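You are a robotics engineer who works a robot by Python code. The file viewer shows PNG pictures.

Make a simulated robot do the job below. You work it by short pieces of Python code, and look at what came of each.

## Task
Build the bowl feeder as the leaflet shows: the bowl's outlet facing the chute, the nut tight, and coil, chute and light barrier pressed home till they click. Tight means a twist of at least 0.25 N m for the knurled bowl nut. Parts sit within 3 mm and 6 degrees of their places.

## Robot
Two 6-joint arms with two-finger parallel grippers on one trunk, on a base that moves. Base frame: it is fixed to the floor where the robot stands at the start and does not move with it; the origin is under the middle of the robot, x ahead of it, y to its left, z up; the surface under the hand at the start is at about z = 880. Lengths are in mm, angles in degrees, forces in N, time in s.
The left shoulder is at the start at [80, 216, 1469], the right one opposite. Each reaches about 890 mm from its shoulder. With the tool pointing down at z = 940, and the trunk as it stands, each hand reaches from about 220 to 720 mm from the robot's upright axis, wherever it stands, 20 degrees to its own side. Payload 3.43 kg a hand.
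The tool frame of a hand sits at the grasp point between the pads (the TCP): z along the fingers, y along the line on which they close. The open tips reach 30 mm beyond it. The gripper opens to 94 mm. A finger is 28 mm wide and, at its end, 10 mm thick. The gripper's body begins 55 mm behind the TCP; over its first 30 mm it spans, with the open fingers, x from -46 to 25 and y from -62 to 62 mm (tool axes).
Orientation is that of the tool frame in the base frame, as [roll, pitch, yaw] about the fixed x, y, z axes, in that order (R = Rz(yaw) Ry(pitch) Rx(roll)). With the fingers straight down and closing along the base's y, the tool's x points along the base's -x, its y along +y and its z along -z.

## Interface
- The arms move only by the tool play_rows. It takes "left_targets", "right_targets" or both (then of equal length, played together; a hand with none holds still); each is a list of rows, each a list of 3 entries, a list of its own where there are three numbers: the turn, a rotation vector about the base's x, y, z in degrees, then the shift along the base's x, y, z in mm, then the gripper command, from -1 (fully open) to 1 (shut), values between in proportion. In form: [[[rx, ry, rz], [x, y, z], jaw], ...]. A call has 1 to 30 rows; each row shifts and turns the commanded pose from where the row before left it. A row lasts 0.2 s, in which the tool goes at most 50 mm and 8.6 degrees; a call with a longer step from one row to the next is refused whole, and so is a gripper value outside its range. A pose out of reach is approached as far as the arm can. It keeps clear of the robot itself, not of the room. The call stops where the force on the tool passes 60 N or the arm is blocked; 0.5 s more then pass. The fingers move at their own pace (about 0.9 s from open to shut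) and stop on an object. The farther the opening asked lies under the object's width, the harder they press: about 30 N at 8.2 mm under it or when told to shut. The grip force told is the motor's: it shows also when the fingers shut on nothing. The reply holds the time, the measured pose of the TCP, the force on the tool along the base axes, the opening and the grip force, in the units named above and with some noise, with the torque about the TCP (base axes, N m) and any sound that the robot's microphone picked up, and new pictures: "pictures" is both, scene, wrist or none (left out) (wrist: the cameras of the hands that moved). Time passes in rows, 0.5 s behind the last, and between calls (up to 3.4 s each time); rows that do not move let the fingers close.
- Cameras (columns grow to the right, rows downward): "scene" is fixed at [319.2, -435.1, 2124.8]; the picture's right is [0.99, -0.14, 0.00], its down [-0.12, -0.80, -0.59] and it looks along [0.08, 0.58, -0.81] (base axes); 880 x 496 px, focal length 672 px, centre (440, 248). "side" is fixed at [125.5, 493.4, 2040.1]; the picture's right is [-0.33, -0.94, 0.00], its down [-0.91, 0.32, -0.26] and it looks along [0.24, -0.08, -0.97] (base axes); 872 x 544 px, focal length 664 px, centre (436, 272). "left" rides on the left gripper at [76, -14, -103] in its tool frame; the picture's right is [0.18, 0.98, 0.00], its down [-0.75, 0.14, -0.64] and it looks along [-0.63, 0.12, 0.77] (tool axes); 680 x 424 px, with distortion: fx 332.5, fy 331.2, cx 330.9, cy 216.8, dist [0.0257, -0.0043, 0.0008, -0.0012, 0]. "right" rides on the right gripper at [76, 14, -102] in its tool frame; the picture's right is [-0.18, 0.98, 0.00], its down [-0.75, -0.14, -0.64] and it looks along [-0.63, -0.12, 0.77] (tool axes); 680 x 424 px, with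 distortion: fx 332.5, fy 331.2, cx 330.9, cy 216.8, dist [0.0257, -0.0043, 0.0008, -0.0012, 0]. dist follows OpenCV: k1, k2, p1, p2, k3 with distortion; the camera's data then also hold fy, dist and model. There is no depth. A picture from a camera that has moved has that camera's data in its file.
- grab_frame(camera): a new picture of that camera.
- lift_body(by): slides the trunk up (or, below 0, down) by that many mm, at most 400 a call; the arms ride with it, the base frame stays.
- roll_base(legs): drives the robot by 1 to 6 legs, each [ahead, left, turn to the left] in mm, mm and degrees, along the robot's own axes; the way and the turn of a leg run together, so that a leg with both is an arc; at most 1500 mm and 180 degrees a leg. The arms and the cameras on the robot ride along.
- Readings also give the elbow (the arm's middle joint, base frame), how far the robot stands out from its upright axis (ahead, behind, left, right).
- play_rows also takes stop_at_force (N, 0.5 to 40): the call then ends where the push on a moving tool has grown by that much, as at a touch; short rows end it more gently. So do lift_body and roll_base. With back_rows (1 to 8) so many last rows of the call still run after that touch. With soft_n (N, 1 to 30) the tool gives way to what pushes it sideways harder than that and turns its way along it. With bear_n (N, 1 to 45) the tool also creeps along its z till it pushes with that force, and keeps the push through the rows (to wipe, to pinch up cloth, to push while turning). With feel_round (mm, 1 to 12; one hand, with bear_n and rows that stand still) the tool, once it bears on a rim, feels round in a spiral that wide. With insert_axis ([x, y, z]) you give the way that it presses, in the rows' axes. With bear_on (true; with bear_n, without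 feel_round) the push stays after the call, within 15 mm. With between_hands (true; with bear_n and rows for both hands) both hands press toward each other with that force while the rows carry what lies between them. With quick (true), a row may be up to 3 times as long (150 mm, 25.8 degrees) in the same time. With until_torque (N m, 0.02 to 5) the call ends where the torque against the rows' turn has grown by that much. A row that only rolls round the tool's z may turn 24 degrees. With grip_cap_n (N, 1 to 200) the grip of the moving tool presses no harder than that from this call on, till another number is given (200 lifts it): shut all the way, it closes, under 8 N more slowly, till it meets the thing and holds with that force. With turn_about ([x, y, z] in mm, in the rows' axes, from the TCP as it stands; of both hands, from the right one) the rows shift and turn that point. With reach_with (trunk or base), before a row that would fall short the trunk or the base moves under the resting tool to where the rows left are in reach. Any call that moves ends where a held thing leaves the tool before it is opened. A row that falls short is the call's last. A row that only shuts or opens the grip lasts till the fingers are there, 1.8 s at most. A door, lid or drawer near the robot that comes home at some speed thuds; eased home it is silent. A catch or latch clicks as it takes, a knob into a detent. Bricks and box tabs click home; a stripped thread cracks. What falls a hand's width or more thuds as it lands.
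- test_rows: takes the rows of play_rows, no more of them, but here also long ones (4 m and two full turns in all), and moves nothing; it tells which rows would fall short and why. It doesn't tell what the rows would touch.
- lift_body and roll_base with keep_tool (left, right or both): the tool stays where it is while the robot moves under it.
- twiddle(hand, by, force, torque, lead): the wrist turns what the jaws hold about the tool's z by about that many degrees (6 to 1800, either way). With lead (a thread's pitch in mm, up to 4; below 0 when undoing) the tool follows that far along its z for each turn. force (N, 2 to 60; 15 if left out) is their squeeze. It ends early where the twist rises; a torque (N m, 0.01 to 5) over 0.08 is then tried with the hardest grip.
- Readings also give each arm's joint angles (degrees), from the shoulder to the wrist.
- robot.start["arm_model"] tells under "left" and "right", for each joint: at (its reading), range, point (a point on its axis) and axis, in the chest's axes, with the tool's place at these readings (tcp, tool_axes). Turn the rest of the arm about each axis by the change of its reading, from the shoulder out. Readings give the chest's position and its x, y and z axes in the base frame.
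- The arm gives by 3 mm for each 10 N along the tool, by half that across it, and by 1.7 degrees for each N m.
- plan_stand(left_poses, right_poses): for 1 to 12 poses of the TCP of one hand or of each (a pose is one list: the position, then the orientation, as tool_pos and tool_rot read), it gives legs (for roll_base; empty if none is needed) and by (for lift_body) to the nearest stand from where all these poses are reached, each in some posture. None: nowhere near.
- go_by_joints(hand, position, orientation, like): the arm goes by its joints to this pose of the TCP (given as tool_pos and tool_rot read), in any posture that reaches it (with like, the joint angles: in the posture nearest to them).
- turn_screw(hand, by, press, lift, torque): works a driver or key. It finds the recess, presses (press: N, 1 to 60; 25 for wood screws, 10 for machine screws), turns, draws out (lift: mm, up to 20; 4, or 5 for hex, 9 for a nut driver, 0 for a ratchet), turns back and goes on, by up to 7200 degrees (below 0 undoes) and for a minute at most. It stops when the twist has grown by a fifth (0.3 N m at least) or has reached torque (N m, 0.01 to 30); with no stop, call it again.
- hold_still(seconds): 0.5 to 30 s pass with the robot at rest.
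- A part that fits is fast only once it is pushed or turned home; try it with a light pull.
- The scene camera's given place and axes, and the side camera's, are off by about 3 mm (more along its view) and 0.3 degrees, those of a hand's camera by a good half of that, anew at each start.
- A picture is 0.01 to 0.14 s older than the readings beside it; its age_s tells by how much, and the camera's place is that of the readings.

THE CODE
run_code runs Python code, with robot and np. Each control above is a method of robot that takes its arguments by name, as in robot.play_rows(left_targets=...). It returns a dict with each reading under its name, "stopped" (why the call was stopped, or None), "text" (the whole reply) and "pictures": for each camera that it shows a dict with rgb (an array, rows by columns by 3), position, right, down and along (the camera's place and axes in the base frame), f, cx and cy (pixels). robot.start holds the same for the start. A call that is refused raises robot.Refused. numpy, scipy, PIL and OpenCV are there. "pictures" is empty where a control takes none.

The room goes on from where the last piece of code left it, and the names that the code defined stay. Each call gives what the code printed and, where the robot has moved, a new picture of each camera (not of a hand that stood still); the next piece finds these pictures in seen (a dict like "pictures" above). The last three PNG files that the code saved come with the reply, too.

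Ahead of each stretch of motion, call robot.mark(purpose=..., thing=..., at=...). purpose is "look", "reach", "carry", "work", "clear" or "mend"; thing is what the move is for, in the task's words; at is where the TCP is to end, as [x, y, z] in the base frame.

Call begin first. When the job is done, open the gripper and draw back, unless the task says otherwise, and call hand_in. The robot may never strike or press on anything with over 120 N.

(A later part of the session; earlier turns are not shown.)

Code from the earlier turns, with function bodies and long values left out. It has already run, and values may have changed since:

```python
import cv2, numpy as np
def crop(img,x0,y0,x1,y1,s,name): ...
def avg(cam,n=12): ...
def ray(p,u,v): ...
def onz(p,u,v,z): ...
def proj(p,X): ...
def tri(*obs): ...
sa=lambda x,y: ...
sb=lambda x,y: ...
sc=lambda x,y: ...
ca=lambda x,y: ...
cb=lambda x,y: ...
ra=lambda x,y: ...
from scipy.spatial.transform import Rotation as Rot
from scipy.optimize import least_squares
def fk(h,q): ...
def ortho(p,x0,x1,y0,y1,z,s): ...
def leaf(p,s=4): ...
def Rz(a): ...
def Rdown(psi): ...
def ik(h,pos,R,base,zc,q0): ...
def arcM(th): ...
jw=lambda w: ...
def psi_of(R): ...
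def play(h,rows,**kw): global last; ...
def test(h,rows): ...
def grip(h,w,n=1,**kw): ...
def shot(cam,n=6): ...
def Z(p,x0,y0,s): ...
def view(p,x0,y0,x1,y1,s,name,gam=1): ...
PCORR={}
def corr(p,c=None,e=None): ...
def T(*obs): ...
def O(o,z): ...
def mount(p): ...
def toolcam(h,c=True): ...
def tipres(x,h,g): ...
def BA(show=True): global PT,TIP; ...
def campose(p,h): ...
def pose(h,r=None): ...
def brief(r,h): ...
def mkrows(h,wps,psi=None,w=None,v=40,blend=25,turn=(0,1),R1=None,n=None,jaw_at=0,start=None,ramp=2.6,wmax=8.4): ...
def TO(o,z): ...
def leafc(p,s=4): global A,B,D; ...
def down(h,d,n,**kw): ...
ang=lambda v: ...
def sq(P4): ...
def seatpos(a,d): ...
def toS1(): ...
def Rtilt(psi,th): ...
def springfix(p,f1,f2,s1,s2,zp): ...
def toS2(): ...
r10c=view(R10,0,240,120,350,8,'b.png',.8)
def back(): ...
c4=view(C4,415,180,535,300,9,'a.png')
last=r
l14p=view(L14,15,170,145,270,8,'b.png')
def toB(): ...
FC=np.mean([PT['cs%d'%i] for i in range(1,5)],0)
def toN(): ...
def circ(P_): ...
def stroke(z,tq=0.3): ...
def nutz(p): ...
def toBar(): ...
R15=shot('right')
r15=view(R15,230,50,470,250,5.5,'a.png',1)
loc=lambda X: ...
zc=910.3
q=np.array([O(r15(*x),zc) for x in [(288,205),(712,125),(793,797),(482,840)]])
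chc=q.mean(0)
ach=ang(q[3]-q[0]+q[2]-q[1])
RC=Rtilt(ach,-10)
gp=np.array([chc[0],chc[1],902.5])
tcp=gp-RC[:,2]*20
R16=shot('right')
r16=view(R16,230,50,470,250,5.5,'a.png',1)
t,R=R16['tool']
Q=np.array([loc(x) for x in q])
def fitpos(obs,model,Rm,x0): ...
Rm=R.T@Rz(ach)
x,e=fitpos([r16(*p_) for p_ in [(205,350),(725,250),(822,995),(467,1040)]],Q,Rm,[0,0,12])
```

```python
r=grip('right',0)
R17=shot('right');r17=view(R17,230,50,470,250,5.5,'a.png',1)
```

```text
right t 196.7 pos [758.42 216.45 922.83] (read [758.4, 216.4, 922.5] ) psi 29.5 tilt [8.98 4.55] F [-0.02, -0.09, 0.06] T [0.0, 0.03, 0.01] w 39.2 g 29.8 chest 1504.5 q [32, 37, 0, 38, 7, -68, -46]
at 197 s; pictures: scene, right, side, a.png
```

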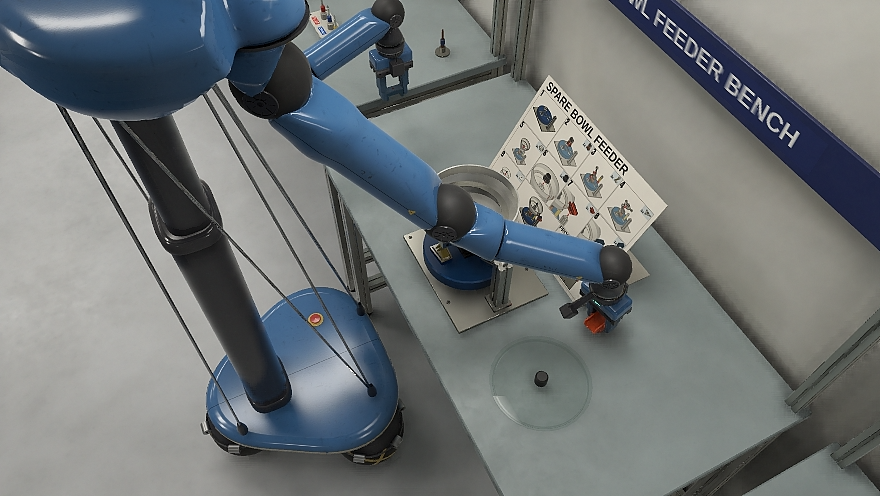

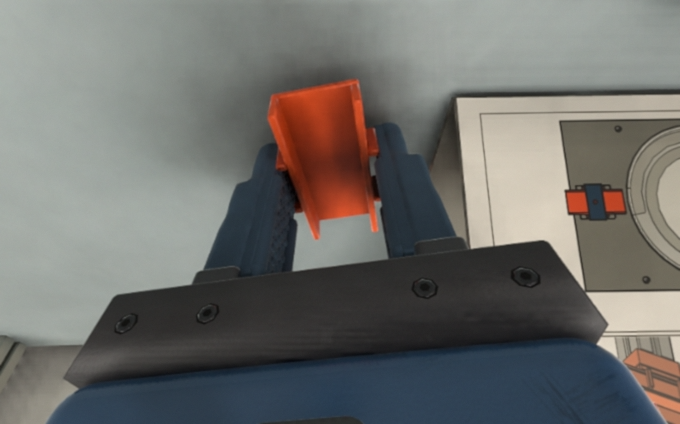

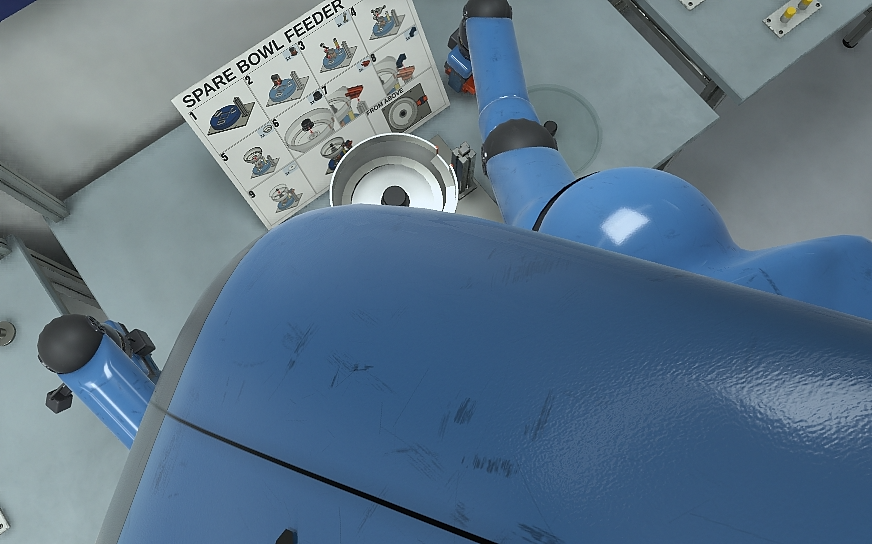

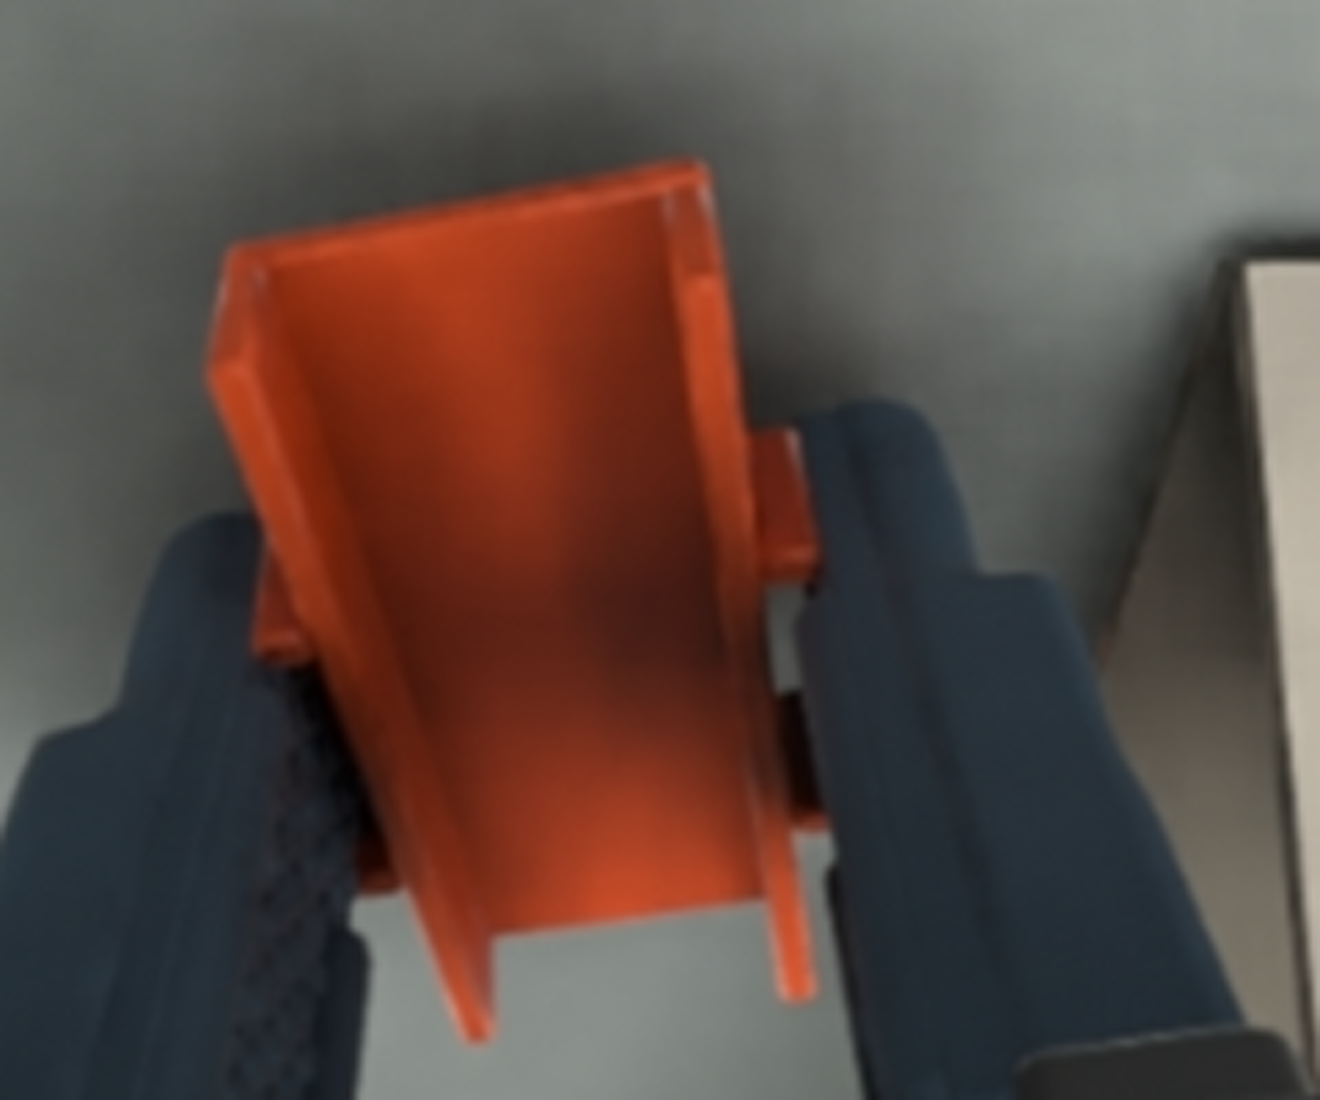

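```python
t,R=R17['tool'];zp=t[2];Rm=R.T@Rz(ach)
xc,e=fitpos([r17(*p_) for p_ in [(206,370),(723,269),(817,1000),(464,1046)]],Q,Rm,[0,0,12]);print(xc,e)
RP=Rz(108-psi_of(R))@Rtilt(psi_of(R),-10)
bw=lambda a,b,z: np.r_[FC[:2]+(Rz(18)@[a,b,0])[:2],z]
POST=bw(0,-142,1042)
robot.mark(purpose='carry',thing='chute',at=[POST[0],POST[1],1075])
rows=mkrows('right',[t+[-3,-6,35],bw(0,-235,1015)],R1=RP,v=24,blend=20,turn=(.2,1),ramp=3.5)
tr=robot.test_rows(right_targets=rows);print(len(rows),tr['text'])
q_=last['right_joint angles'];b0=np.array(last['chest position'][:2])
for s in np.linspace(0,1,6):
    b=np.r_[b0+(Rz(17.6)@[-195*s,-330*s,0])[:2],17.6];q_,e,ps=ik('right',bw(0,-235,1015),RP,b,1505,q_);print(np.round(q_),round(e,1))
if 'every row' in tr['text']:
    r=play('right',rows)
```

```text
[-1.62 -0.43 12.76  0.79 -0.42 -0.28] 0.540245527107345
15 every row is in reach
[  39.   13.    0.   94.    8. -113. -126.] 0.0
[  29.   12.    0.   95.    9. -112. -116.] 0.0
[  19.   14.   -0.   93.   10. -110. -106.] 0.0
[   9.   17.    0.   88.   10. -107.  -97.] 0.0
[   1.   23.    0.   80.   10. -102.  -89.] 0.0
[ -6.  30.   0.  68.  10. -97. -83.] 0.0
right t 200.2 pos [ 589.87  206.63 1014.88] (read [589.1, 207.4, 1013.7] ) psi 108.1 tilt [-3.18  9.21] F [0.0, -0.7, -0.3] T [0.01, 0.0, 0.02] w 39.2 g 29.6 chest 1504.5 q [39, 13, 0, 94, 8, -113, -127]
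at 200 s; pictures: scene, right, side
```

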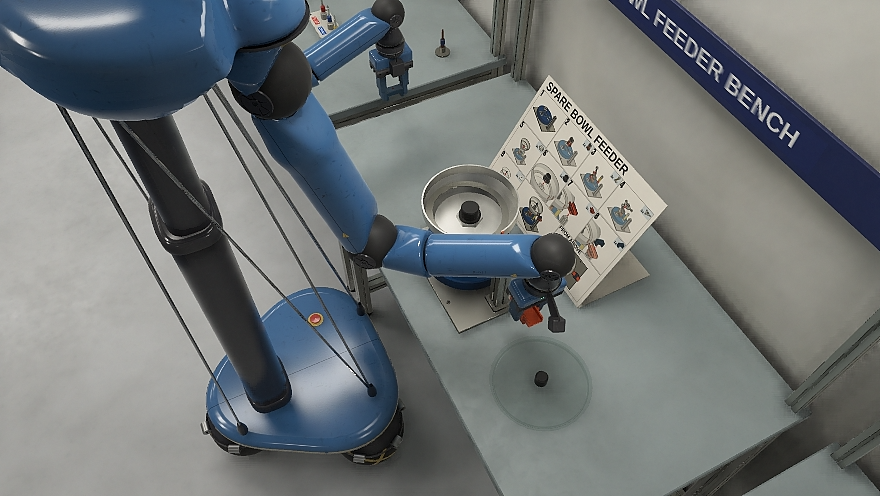

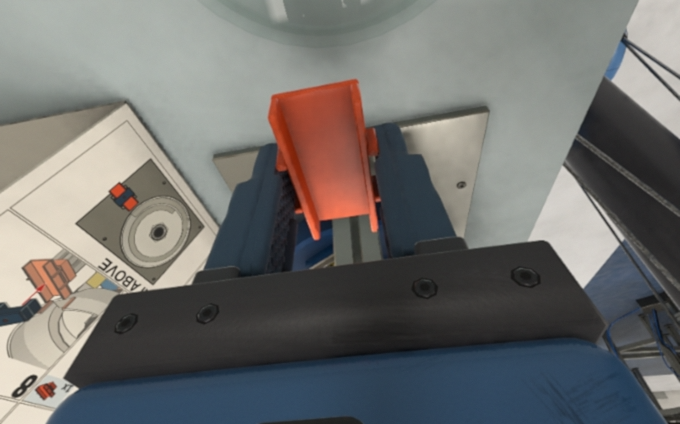

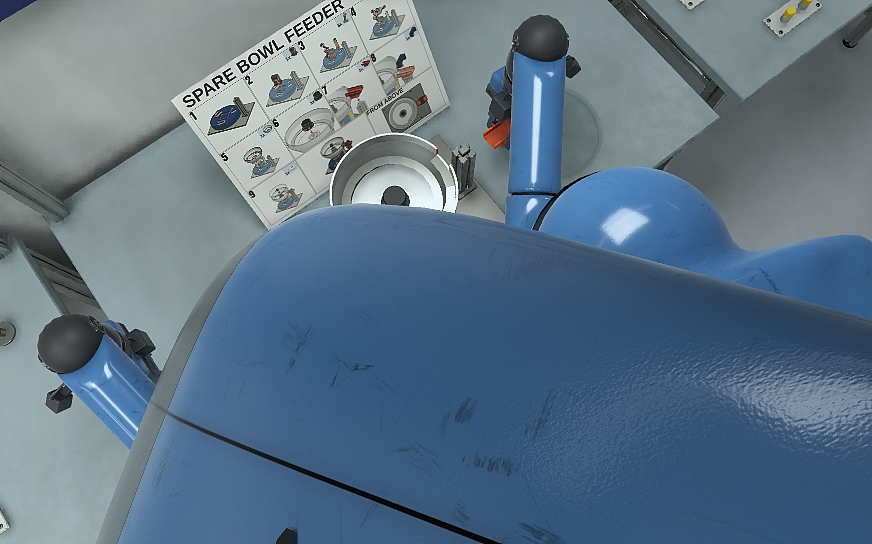

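```python
R18=shot('right')
r=robot.roll_base(legs=[[-195,-330,0]],keep_tool='right');last=r;brief(r,'right');brief(r,'left');print(r['chest position'],r['robot x, y, heading'])
S4=shot('side',8);s4=view(S4,420,110,540,210,10,'a.png')
C11=shot('scene',8);c11=view(C11,470,230,570,330,10,'b.png')
R19=shot('right')
```

```text
right t 208.4 pos [ 586.04  202.51 1013.61] (read [587.6, 203.9, 1013.7] ) psi 107.9 tilt [-3.18  9.24] F [0.2, -0.1, -0.1] T [0.0, 0.0, 0.03] w 39.2 g 29.9 chest 1505.8 q [-6, 30, 0, 67, 10, -97, -83]
left t 208.4 pos [ 309.2   509.74 1004.58] (read [310.8, 508.7, 1005.5] ) psi -72.5 tilt [-0.1   0.05] F [-0.2, -0.2, -1.2] T [0.01, -0.03, -0.01] w 46.0 g 29.5 chest 1505.8 q [6, 2, 0, 107, 0, -108, -96]
[-32.5, 139.5, 1505.8] [-33.9, 137.9, 17.4]
at 208 s; pictures: scene, right, left, side, a.png, b.png
```

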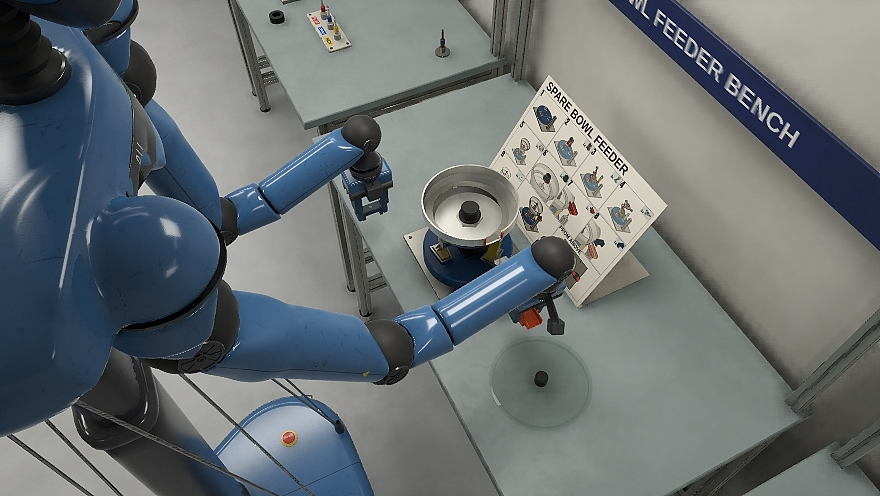

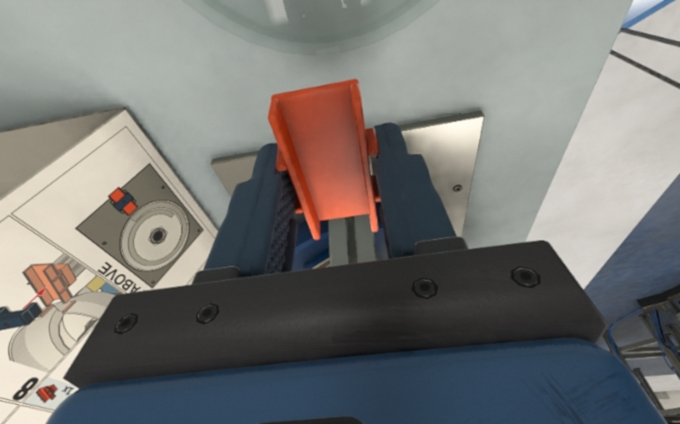

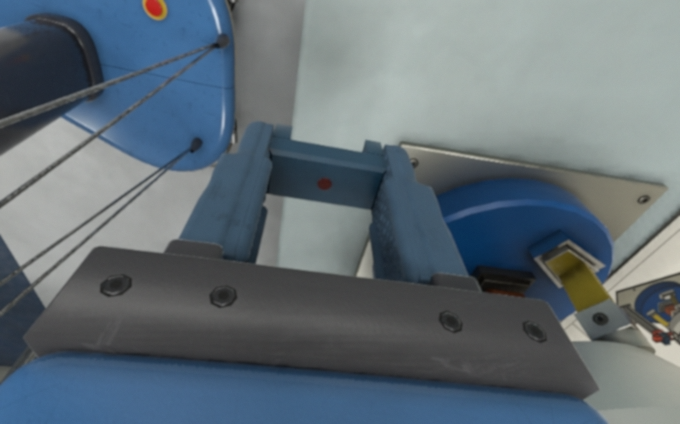

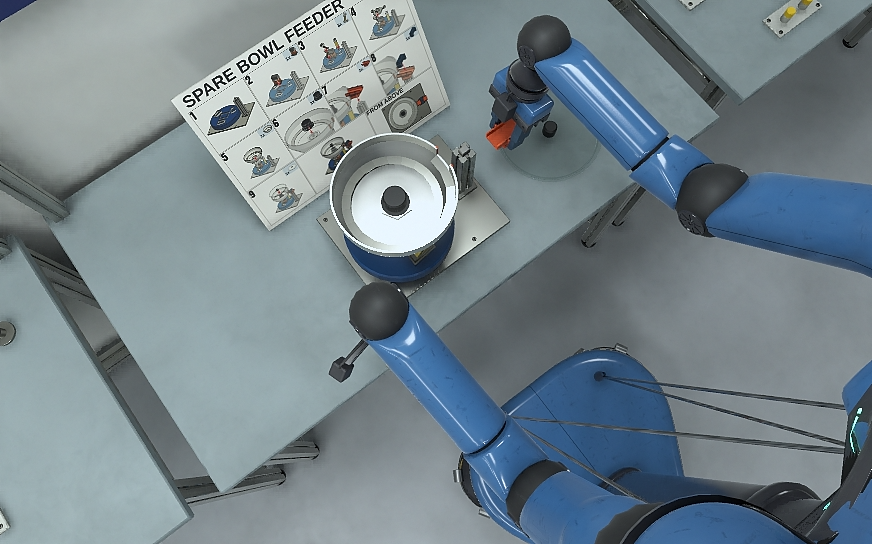

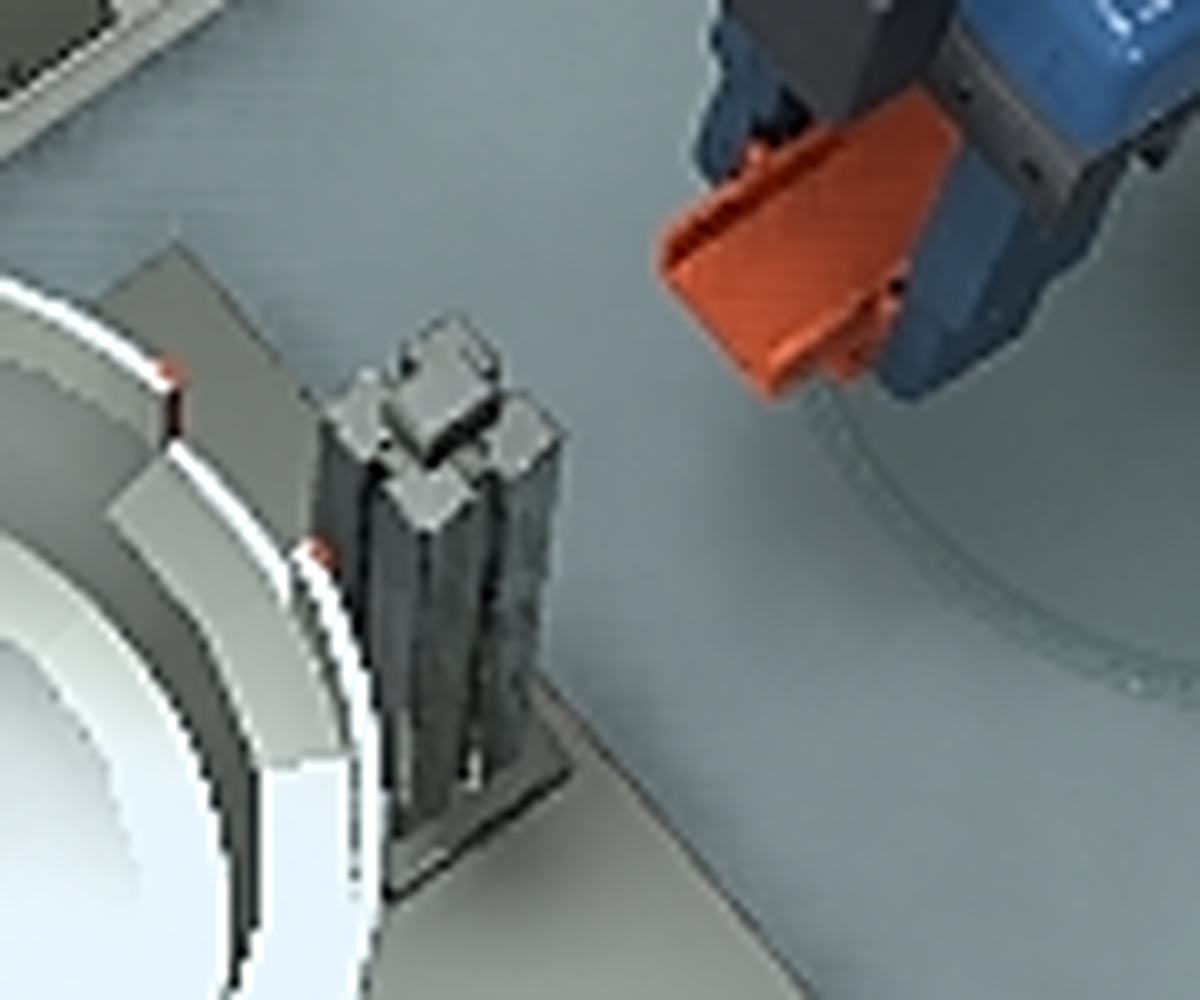

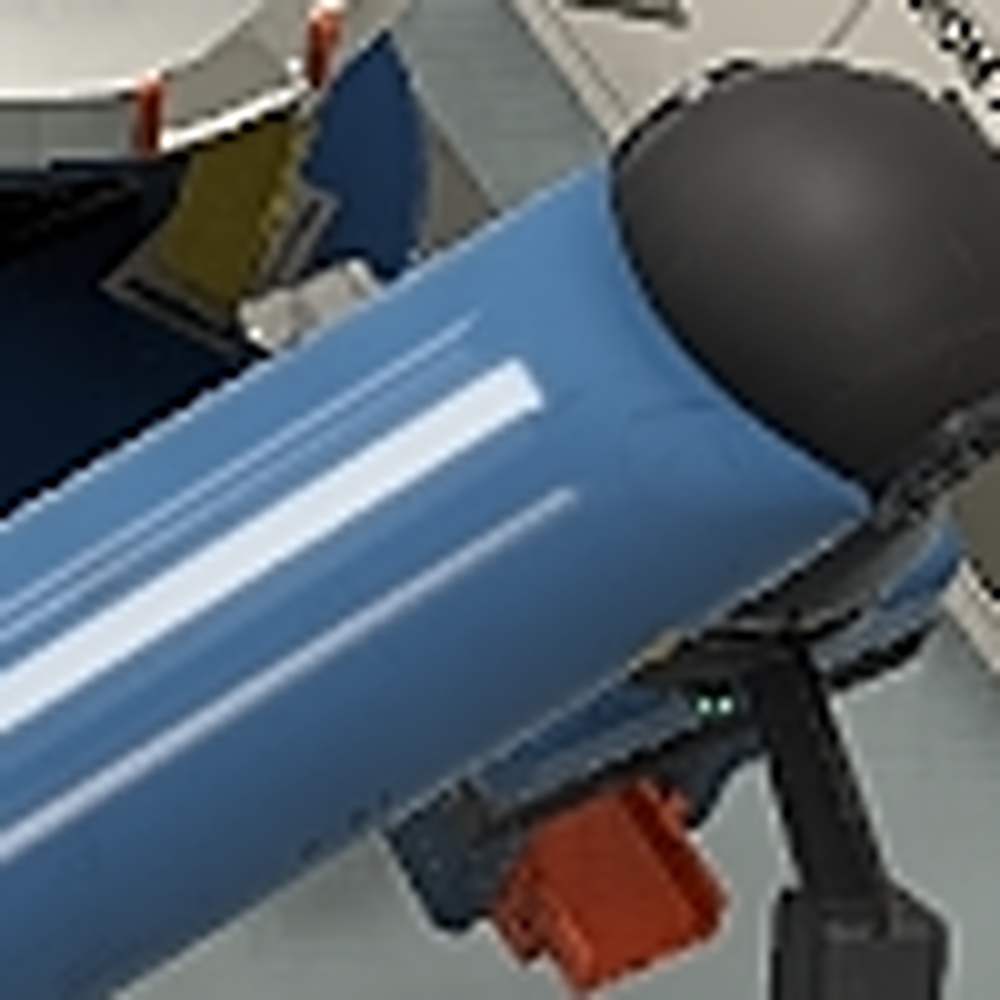

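```python
bl=lambda X: Rz(18).T@(X-[FC[0],FC[1],0])
for a_,b_ in [(s4(322,410),l14p(805,580)),(s4(428,535),l14p(460,272)),(s4(565,432),l14p(100,392))]:
    X,e=T(a_,b_);print(bl(X),e)
for z in (1041,1043,1045): print(z,[bl(O(l14p(*x),z))[:2] for x in [(200,598),(372,545),(490,645),(325,692)]],bl(O(s4(440,385),z))[:2],bl(O(c4(797,720),z))[:2])
print('foot',[bl(O(sa(*x),892.5))[:2] for x in [(726,366),(797,443),(886,379)]])
print('outlet',bl(T(s4(168,370),c11(325,8))[0]),bl(T(s4(318,550),c11(152,85))[0]))
t,R=R19['tool'];print('chute top centre',bl(t+R@xc[:3]),'tcp',bl(t))
```

```text
[  14.94 -129.15 1026.55] [0.48, 0.48]
[ -14.26 -129.02 1027.52] [0.98, 0.98]
[ -13.64 -158.29 1027.67] [1.15, 1.15]
1041 [array([  -5.63, -148.52]), array([  -5.82, -134.97]), array([   3.5 , -135.16]), array([   3.55, -148.34])] [   2.08 -142.72] [   0.5  -140.59]
1043 [array([  -6.73, -145.62]), array([  -6.92, -132.29]), array([   2.25, -132.48]), array([   2.29, -145.44])] [   1.38 -142.08] [  -0.34 -141.74]
1045 [array([  -7.83, -142.71]), array([  -8.02, -129.61]), array([   1. , -129.8]), array([   1.04, -142.54])] [   0.67 -141.43] [  -1.17 -142.89]
foot [array([  20.05, -119.98]), array([ -19.91, -122.33]), array([ -19.85, -163.99])]
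outlet [  18.05  -98.82 1076.13] [ -20.42  -99.42 1074.38]
chute top centre [  -1.94 -236.8  1001.32] tcp [  -2.33 -240.56 1013.61]
at 208 s; pictures: none, as the robot has not moved
```

```python
rows=mkrows('right',[bw(-1,-222,1097),bw(-.4,-149,1094)],R1=RP,v=22,blend=25,ramp=3)
tr=robot.test_rows(right_targets=rows);print(len(rows),tr['text'])
r=play('right',rows)
R20=shot('right');r20=view(R20,190,0,490,260,4.6,'a.png',.9)
S5=shot('side',8);s5=view(S5,420,110,510,200,10,'b.png')
t,R=R20['tool'];print('chute top centre',bl(t+R@xc[:3]))
```

```text
10 every row is in reach
right t 210.8 pos [ 560.9   291.42 1096.33] (read [562.7, 291.9, 1094.9] ) psi 107.9 tilt [-3.13  9.62] F [0.0, 0.0, 0.1] T [0.0, -0.01, 0.02] w 39.2 g 30.2 chest 1505.8 q [-16, 36, 0, 73, 10, -106, -72]
chute top centre [   1.66 -144.39 1084.06]
at 211 s; pictures: scene, right, side, a.png, b.png
```

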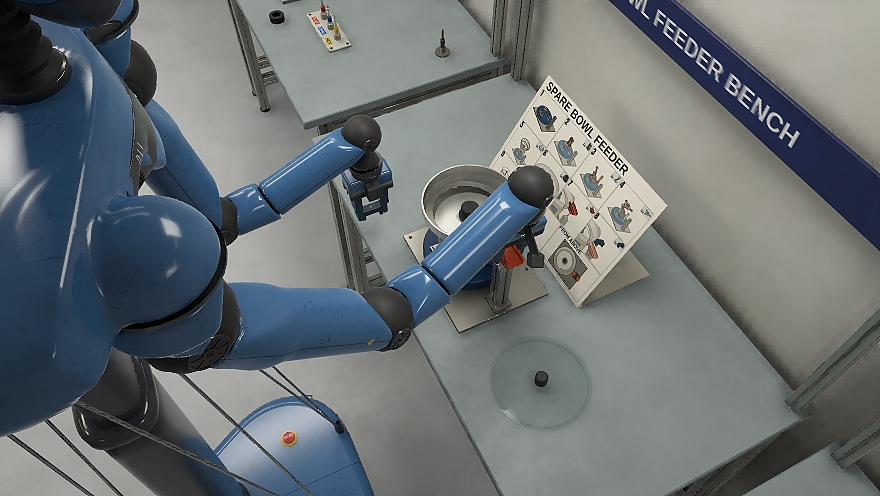

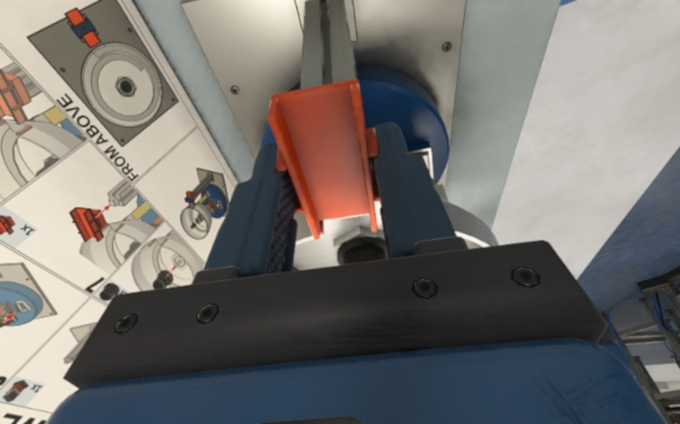

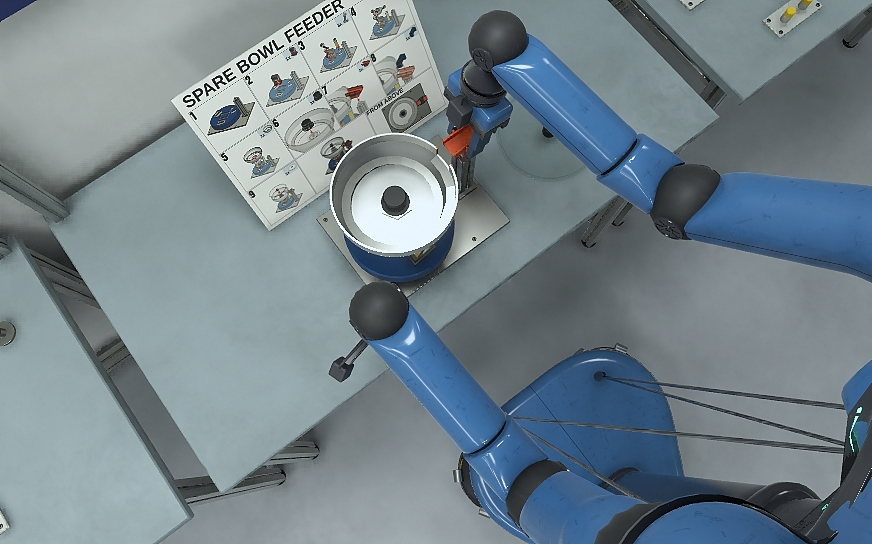

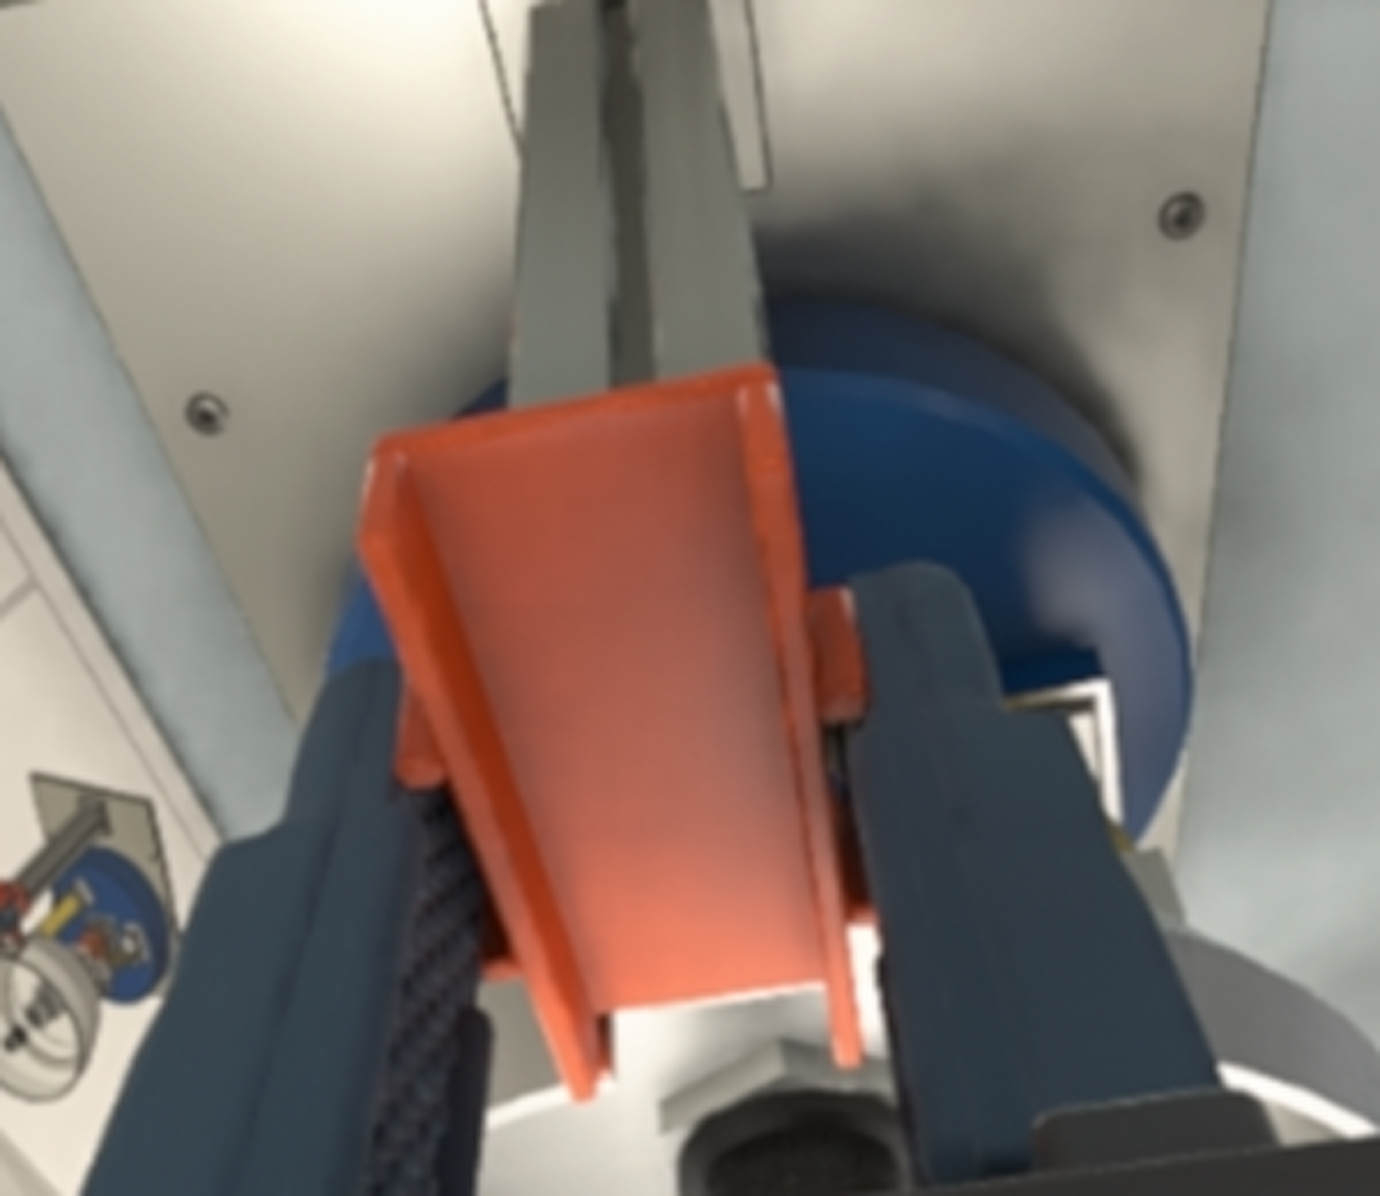

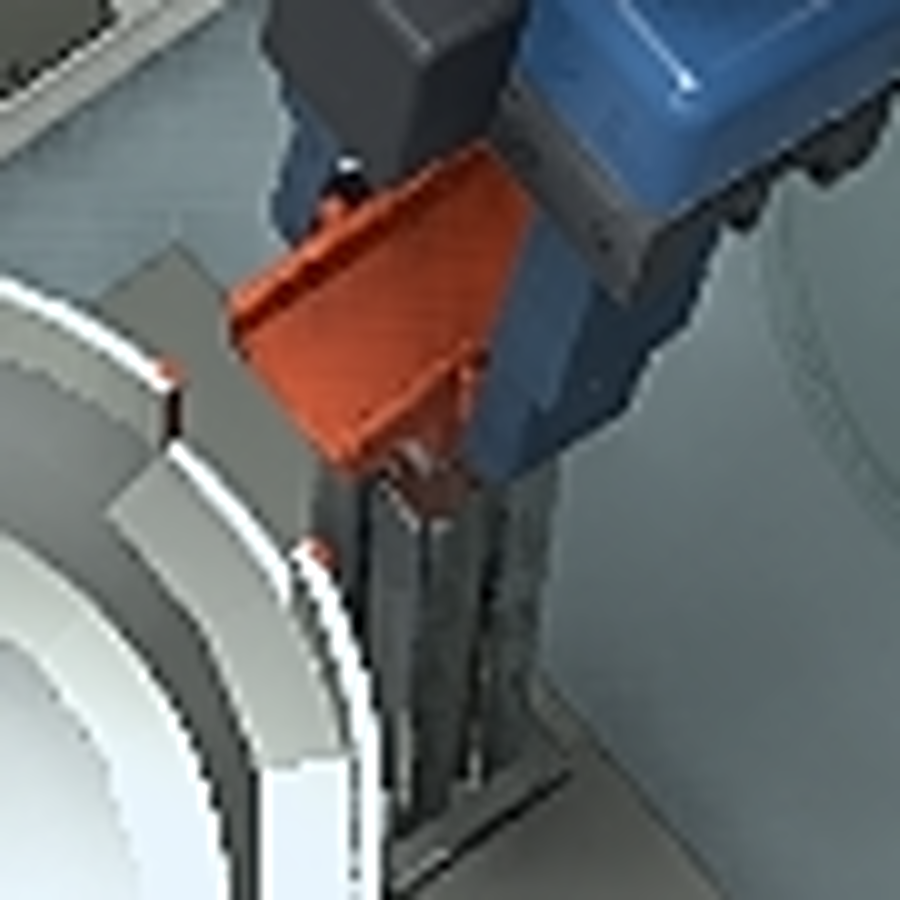

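```python
def onb(o,b,p=None):
    o_,d=ray(p or corr(o[0]),o[1],o[2]);o2=bl(o_);d2=Rz(18).T@d;return o2+d2*(b-o2[1])/d2[1]
def refine(p,obs,Xs):
    uv=np.array([o[1:] for o in obs])
    s=least_squares(lambda e:np.r_[((proj(corr(p,None,e),Xs)-uv)/.5).ravel(),e/[1,1,1,.15,.15,.15]],np.zeros(6));PCORR[id(p)]=s.x;print('corr',s.x,'res',np.abs(s.fun[:-6]).max()*.5)
    q=corr(p);tc=toolcam(p['cam']);M=np.stack([q['right'],q['down'],q['along']],1);Mt=np.stack([tc['right'],tc['down'],tc['along']],1);R=M@Mt.T
    return q['position']-R@tc['position'],R
print([onb(r20(*x),-156) for x in [(510,400),(768,350),(612,375),(657,370),(528,30),(712,30)]])
t2,R2_=refine(R20,[r20(207,414),r20(1181,216),r20(1108,678)],[PT['scr2'],PT['scr3'],PT['C3']])
print([onb(r20(*x),-156) for x in [(510,400),(768,350),(612,375),(657,370),(528,30),(712,30)]])
Rc=Rot.from_rotvec(np.radians(xc[3:])*.3).as_matrix()@Rm
print('top',bl(t2+R2_@xc[:3]),'socket',bl(t2+R2_@(xc[:3]+Rc@[0,0,-31.6])),'axis',ang(R2_@Rc[:,0]),np.degrees((Rz(18).T@R2_@Rc[:,2])[:2]))
print('side',bl(O(s5(226,298),1084)),bl(O(s5(340,452),1084)),'hub vertex',bl(O(r20(783,1072),1024.6)), 'foot',bl(O(r20(768,188),892)))
```

```text
[array([  14.12, -156.  , 1020.3 ]), array([ -15.25, -156.  , 1020.42]), array([   2.34, -156.  , 1019.17]), array([  -2.78, -156.  , 1020.01]), array([  13.85, -156.  ,  905.14]), array([ -14.97, -156.  ,  922.59])]
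corr [-0.43  0.   -0.49  0.01 -0.09  0.07] res 0.4588903016678927
[array([  14.83, -156.  , 1019.53]), array([ -14.73, -156.  , 1019.76]), array([   2.97, -156.  , 1018.44]), array([  -2.18, -156.  , 1019.31]), array([  14.57, -156.  ,  903.54]), array([ -14.44, -156.  ,  921.3 ])]
top [   2.22 -144.9  1084.34] socket [   2.09 -144.8  1052.74] axis 107.75759677907904 [ 0.24 -0.18]
side [  19.06 -111.21 1084.  ] [ -12.58 -109.46 1084.  ] hub vertex [  -0.67  -29.53 1024.6 ] foot [ -20.79 -119.49  892.  ]
at 211 s; pictures: none, as the robot has not moved
```

```python
t=pose('right')[0];tg=t+Rz(18)@[-2.2,3.2,0]
r=play('right',mkrows('right',[[tg[0],tg[1],1091],[tg[0],tg[1],1071]],v=3,blend=3,ramp=1.4),stop_at_force=5)
R21=shot('right');r21=view(R21,190,0,490,260,4.6,'a.png',.9)
S6=shot('side',8);s6=view(S6,420,110,510,200,8,'b.png')
t,R=R21['tool'];print('chute top centre',bl(t+R@xc[:3]))
```

```text
right t 212.9 pos [ 559.31  293.73 1079.38] (read [558.4, 294.9, 1080.4] ) psi 108.0 tilt [-3.17  9.71] F [1.6, 2.2, -0.8] T [0.05, -0.05, 0.02] w 39.2 g 30.3 chest 1505.8 q [-16, 35, 0, 72, 10, -103, -72]
   STOP: stopped in row 8 (right hand): the force on the tool changed by as much as was asked; the commanded pose now lies on the row's line, as far along as the tool got {'stopped in row 8 (right hand)': "the force on the tool changed by as much as was asked; the commanded pose now lies on the row's line, as far along as the tool got"}
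chute top centre [   0.85 -141.68 1067.12]
at 213 s; pictures: scene, right, side, a.png, b.png
```

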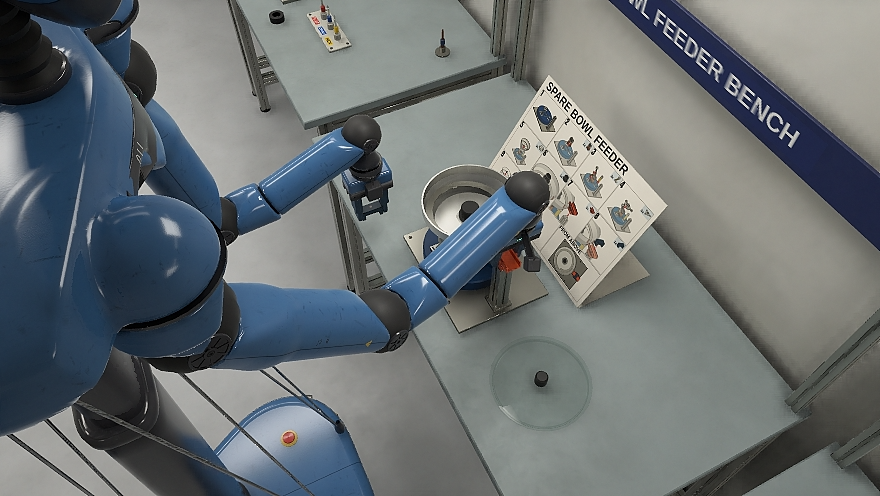

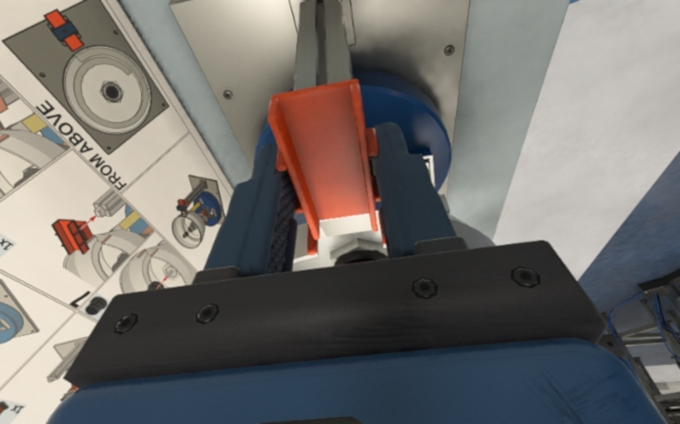

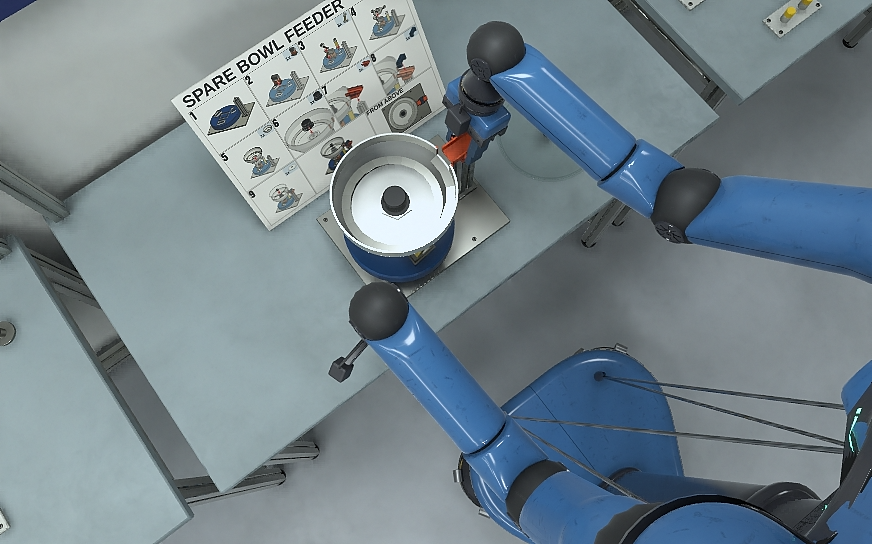

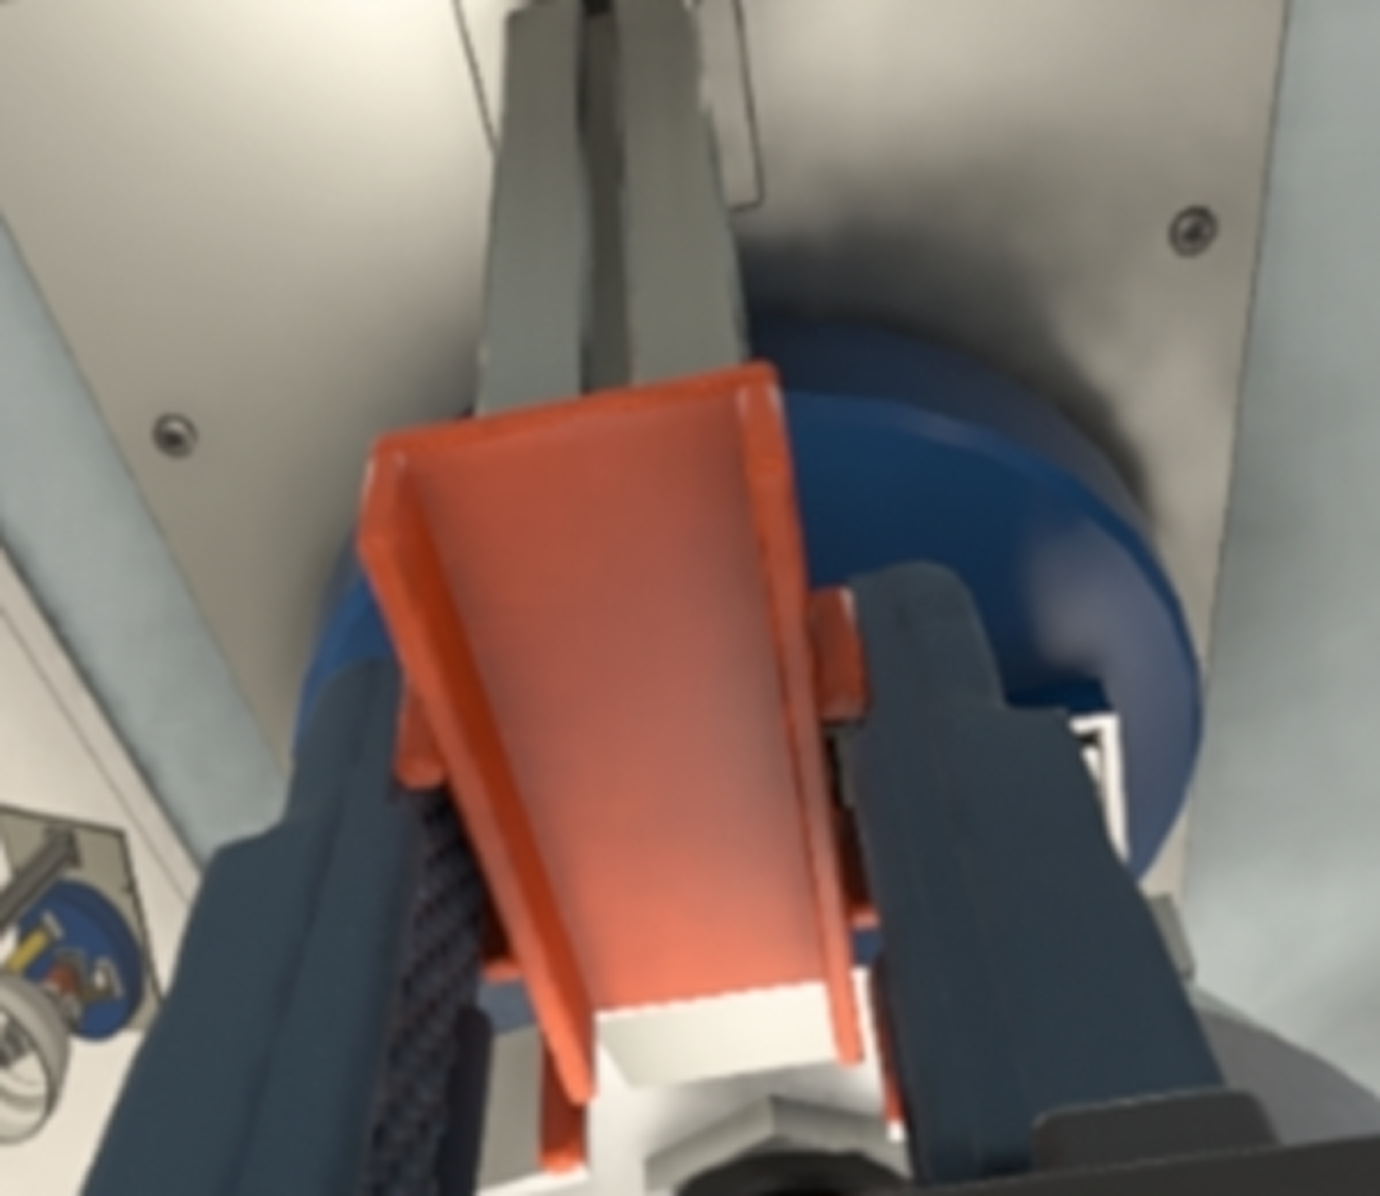

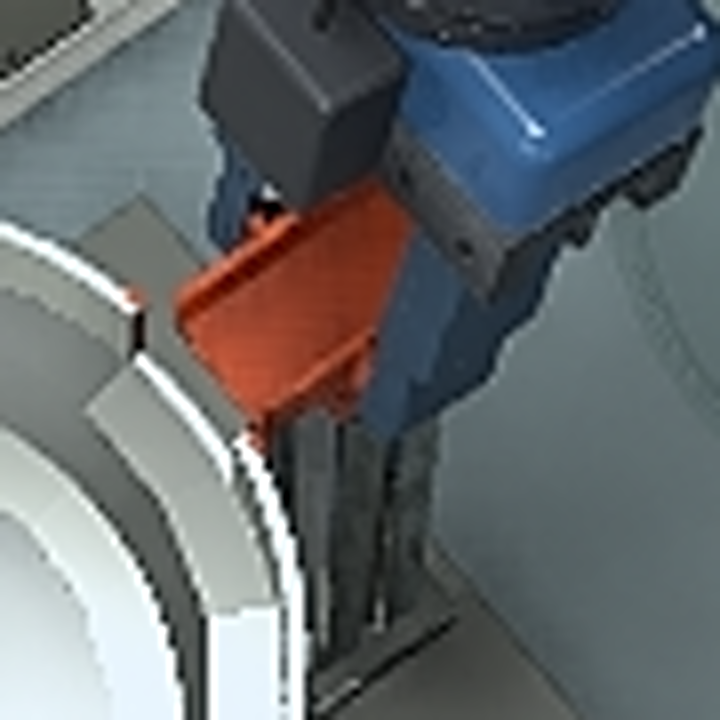

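```python
robot.mark(purpose='work',thing='chute',at=[559.3,293.7,1073])
r=down('right',1.6,10,stop_at_force=24)
R22=shot('right');r22=view(R22,190,0,490,260,3.5,'a.png',.9)
t,R=R22['tool'];print('chute top centre',bl(t+R@xc[:3]))
```

```text
right t 215.1 pos [ 558.71  295.44 1073.34] (read [558.2, 294.9, 1073.5] ) psi 108.0 tilt [-3.    9.78] F [1.3, 3.9, 16.8] T [-0.22, 0.1, 0.02] w 39.2 g 29.7 chest 1505.8 q [-16, 35, 0, 70, 10, -102, -72]
   STOP: None {'heard': 'snap'}
chute top centre [   0.86 -139.86 1061.08]
at 215 s; pictures: scene, right, side, a.png
```

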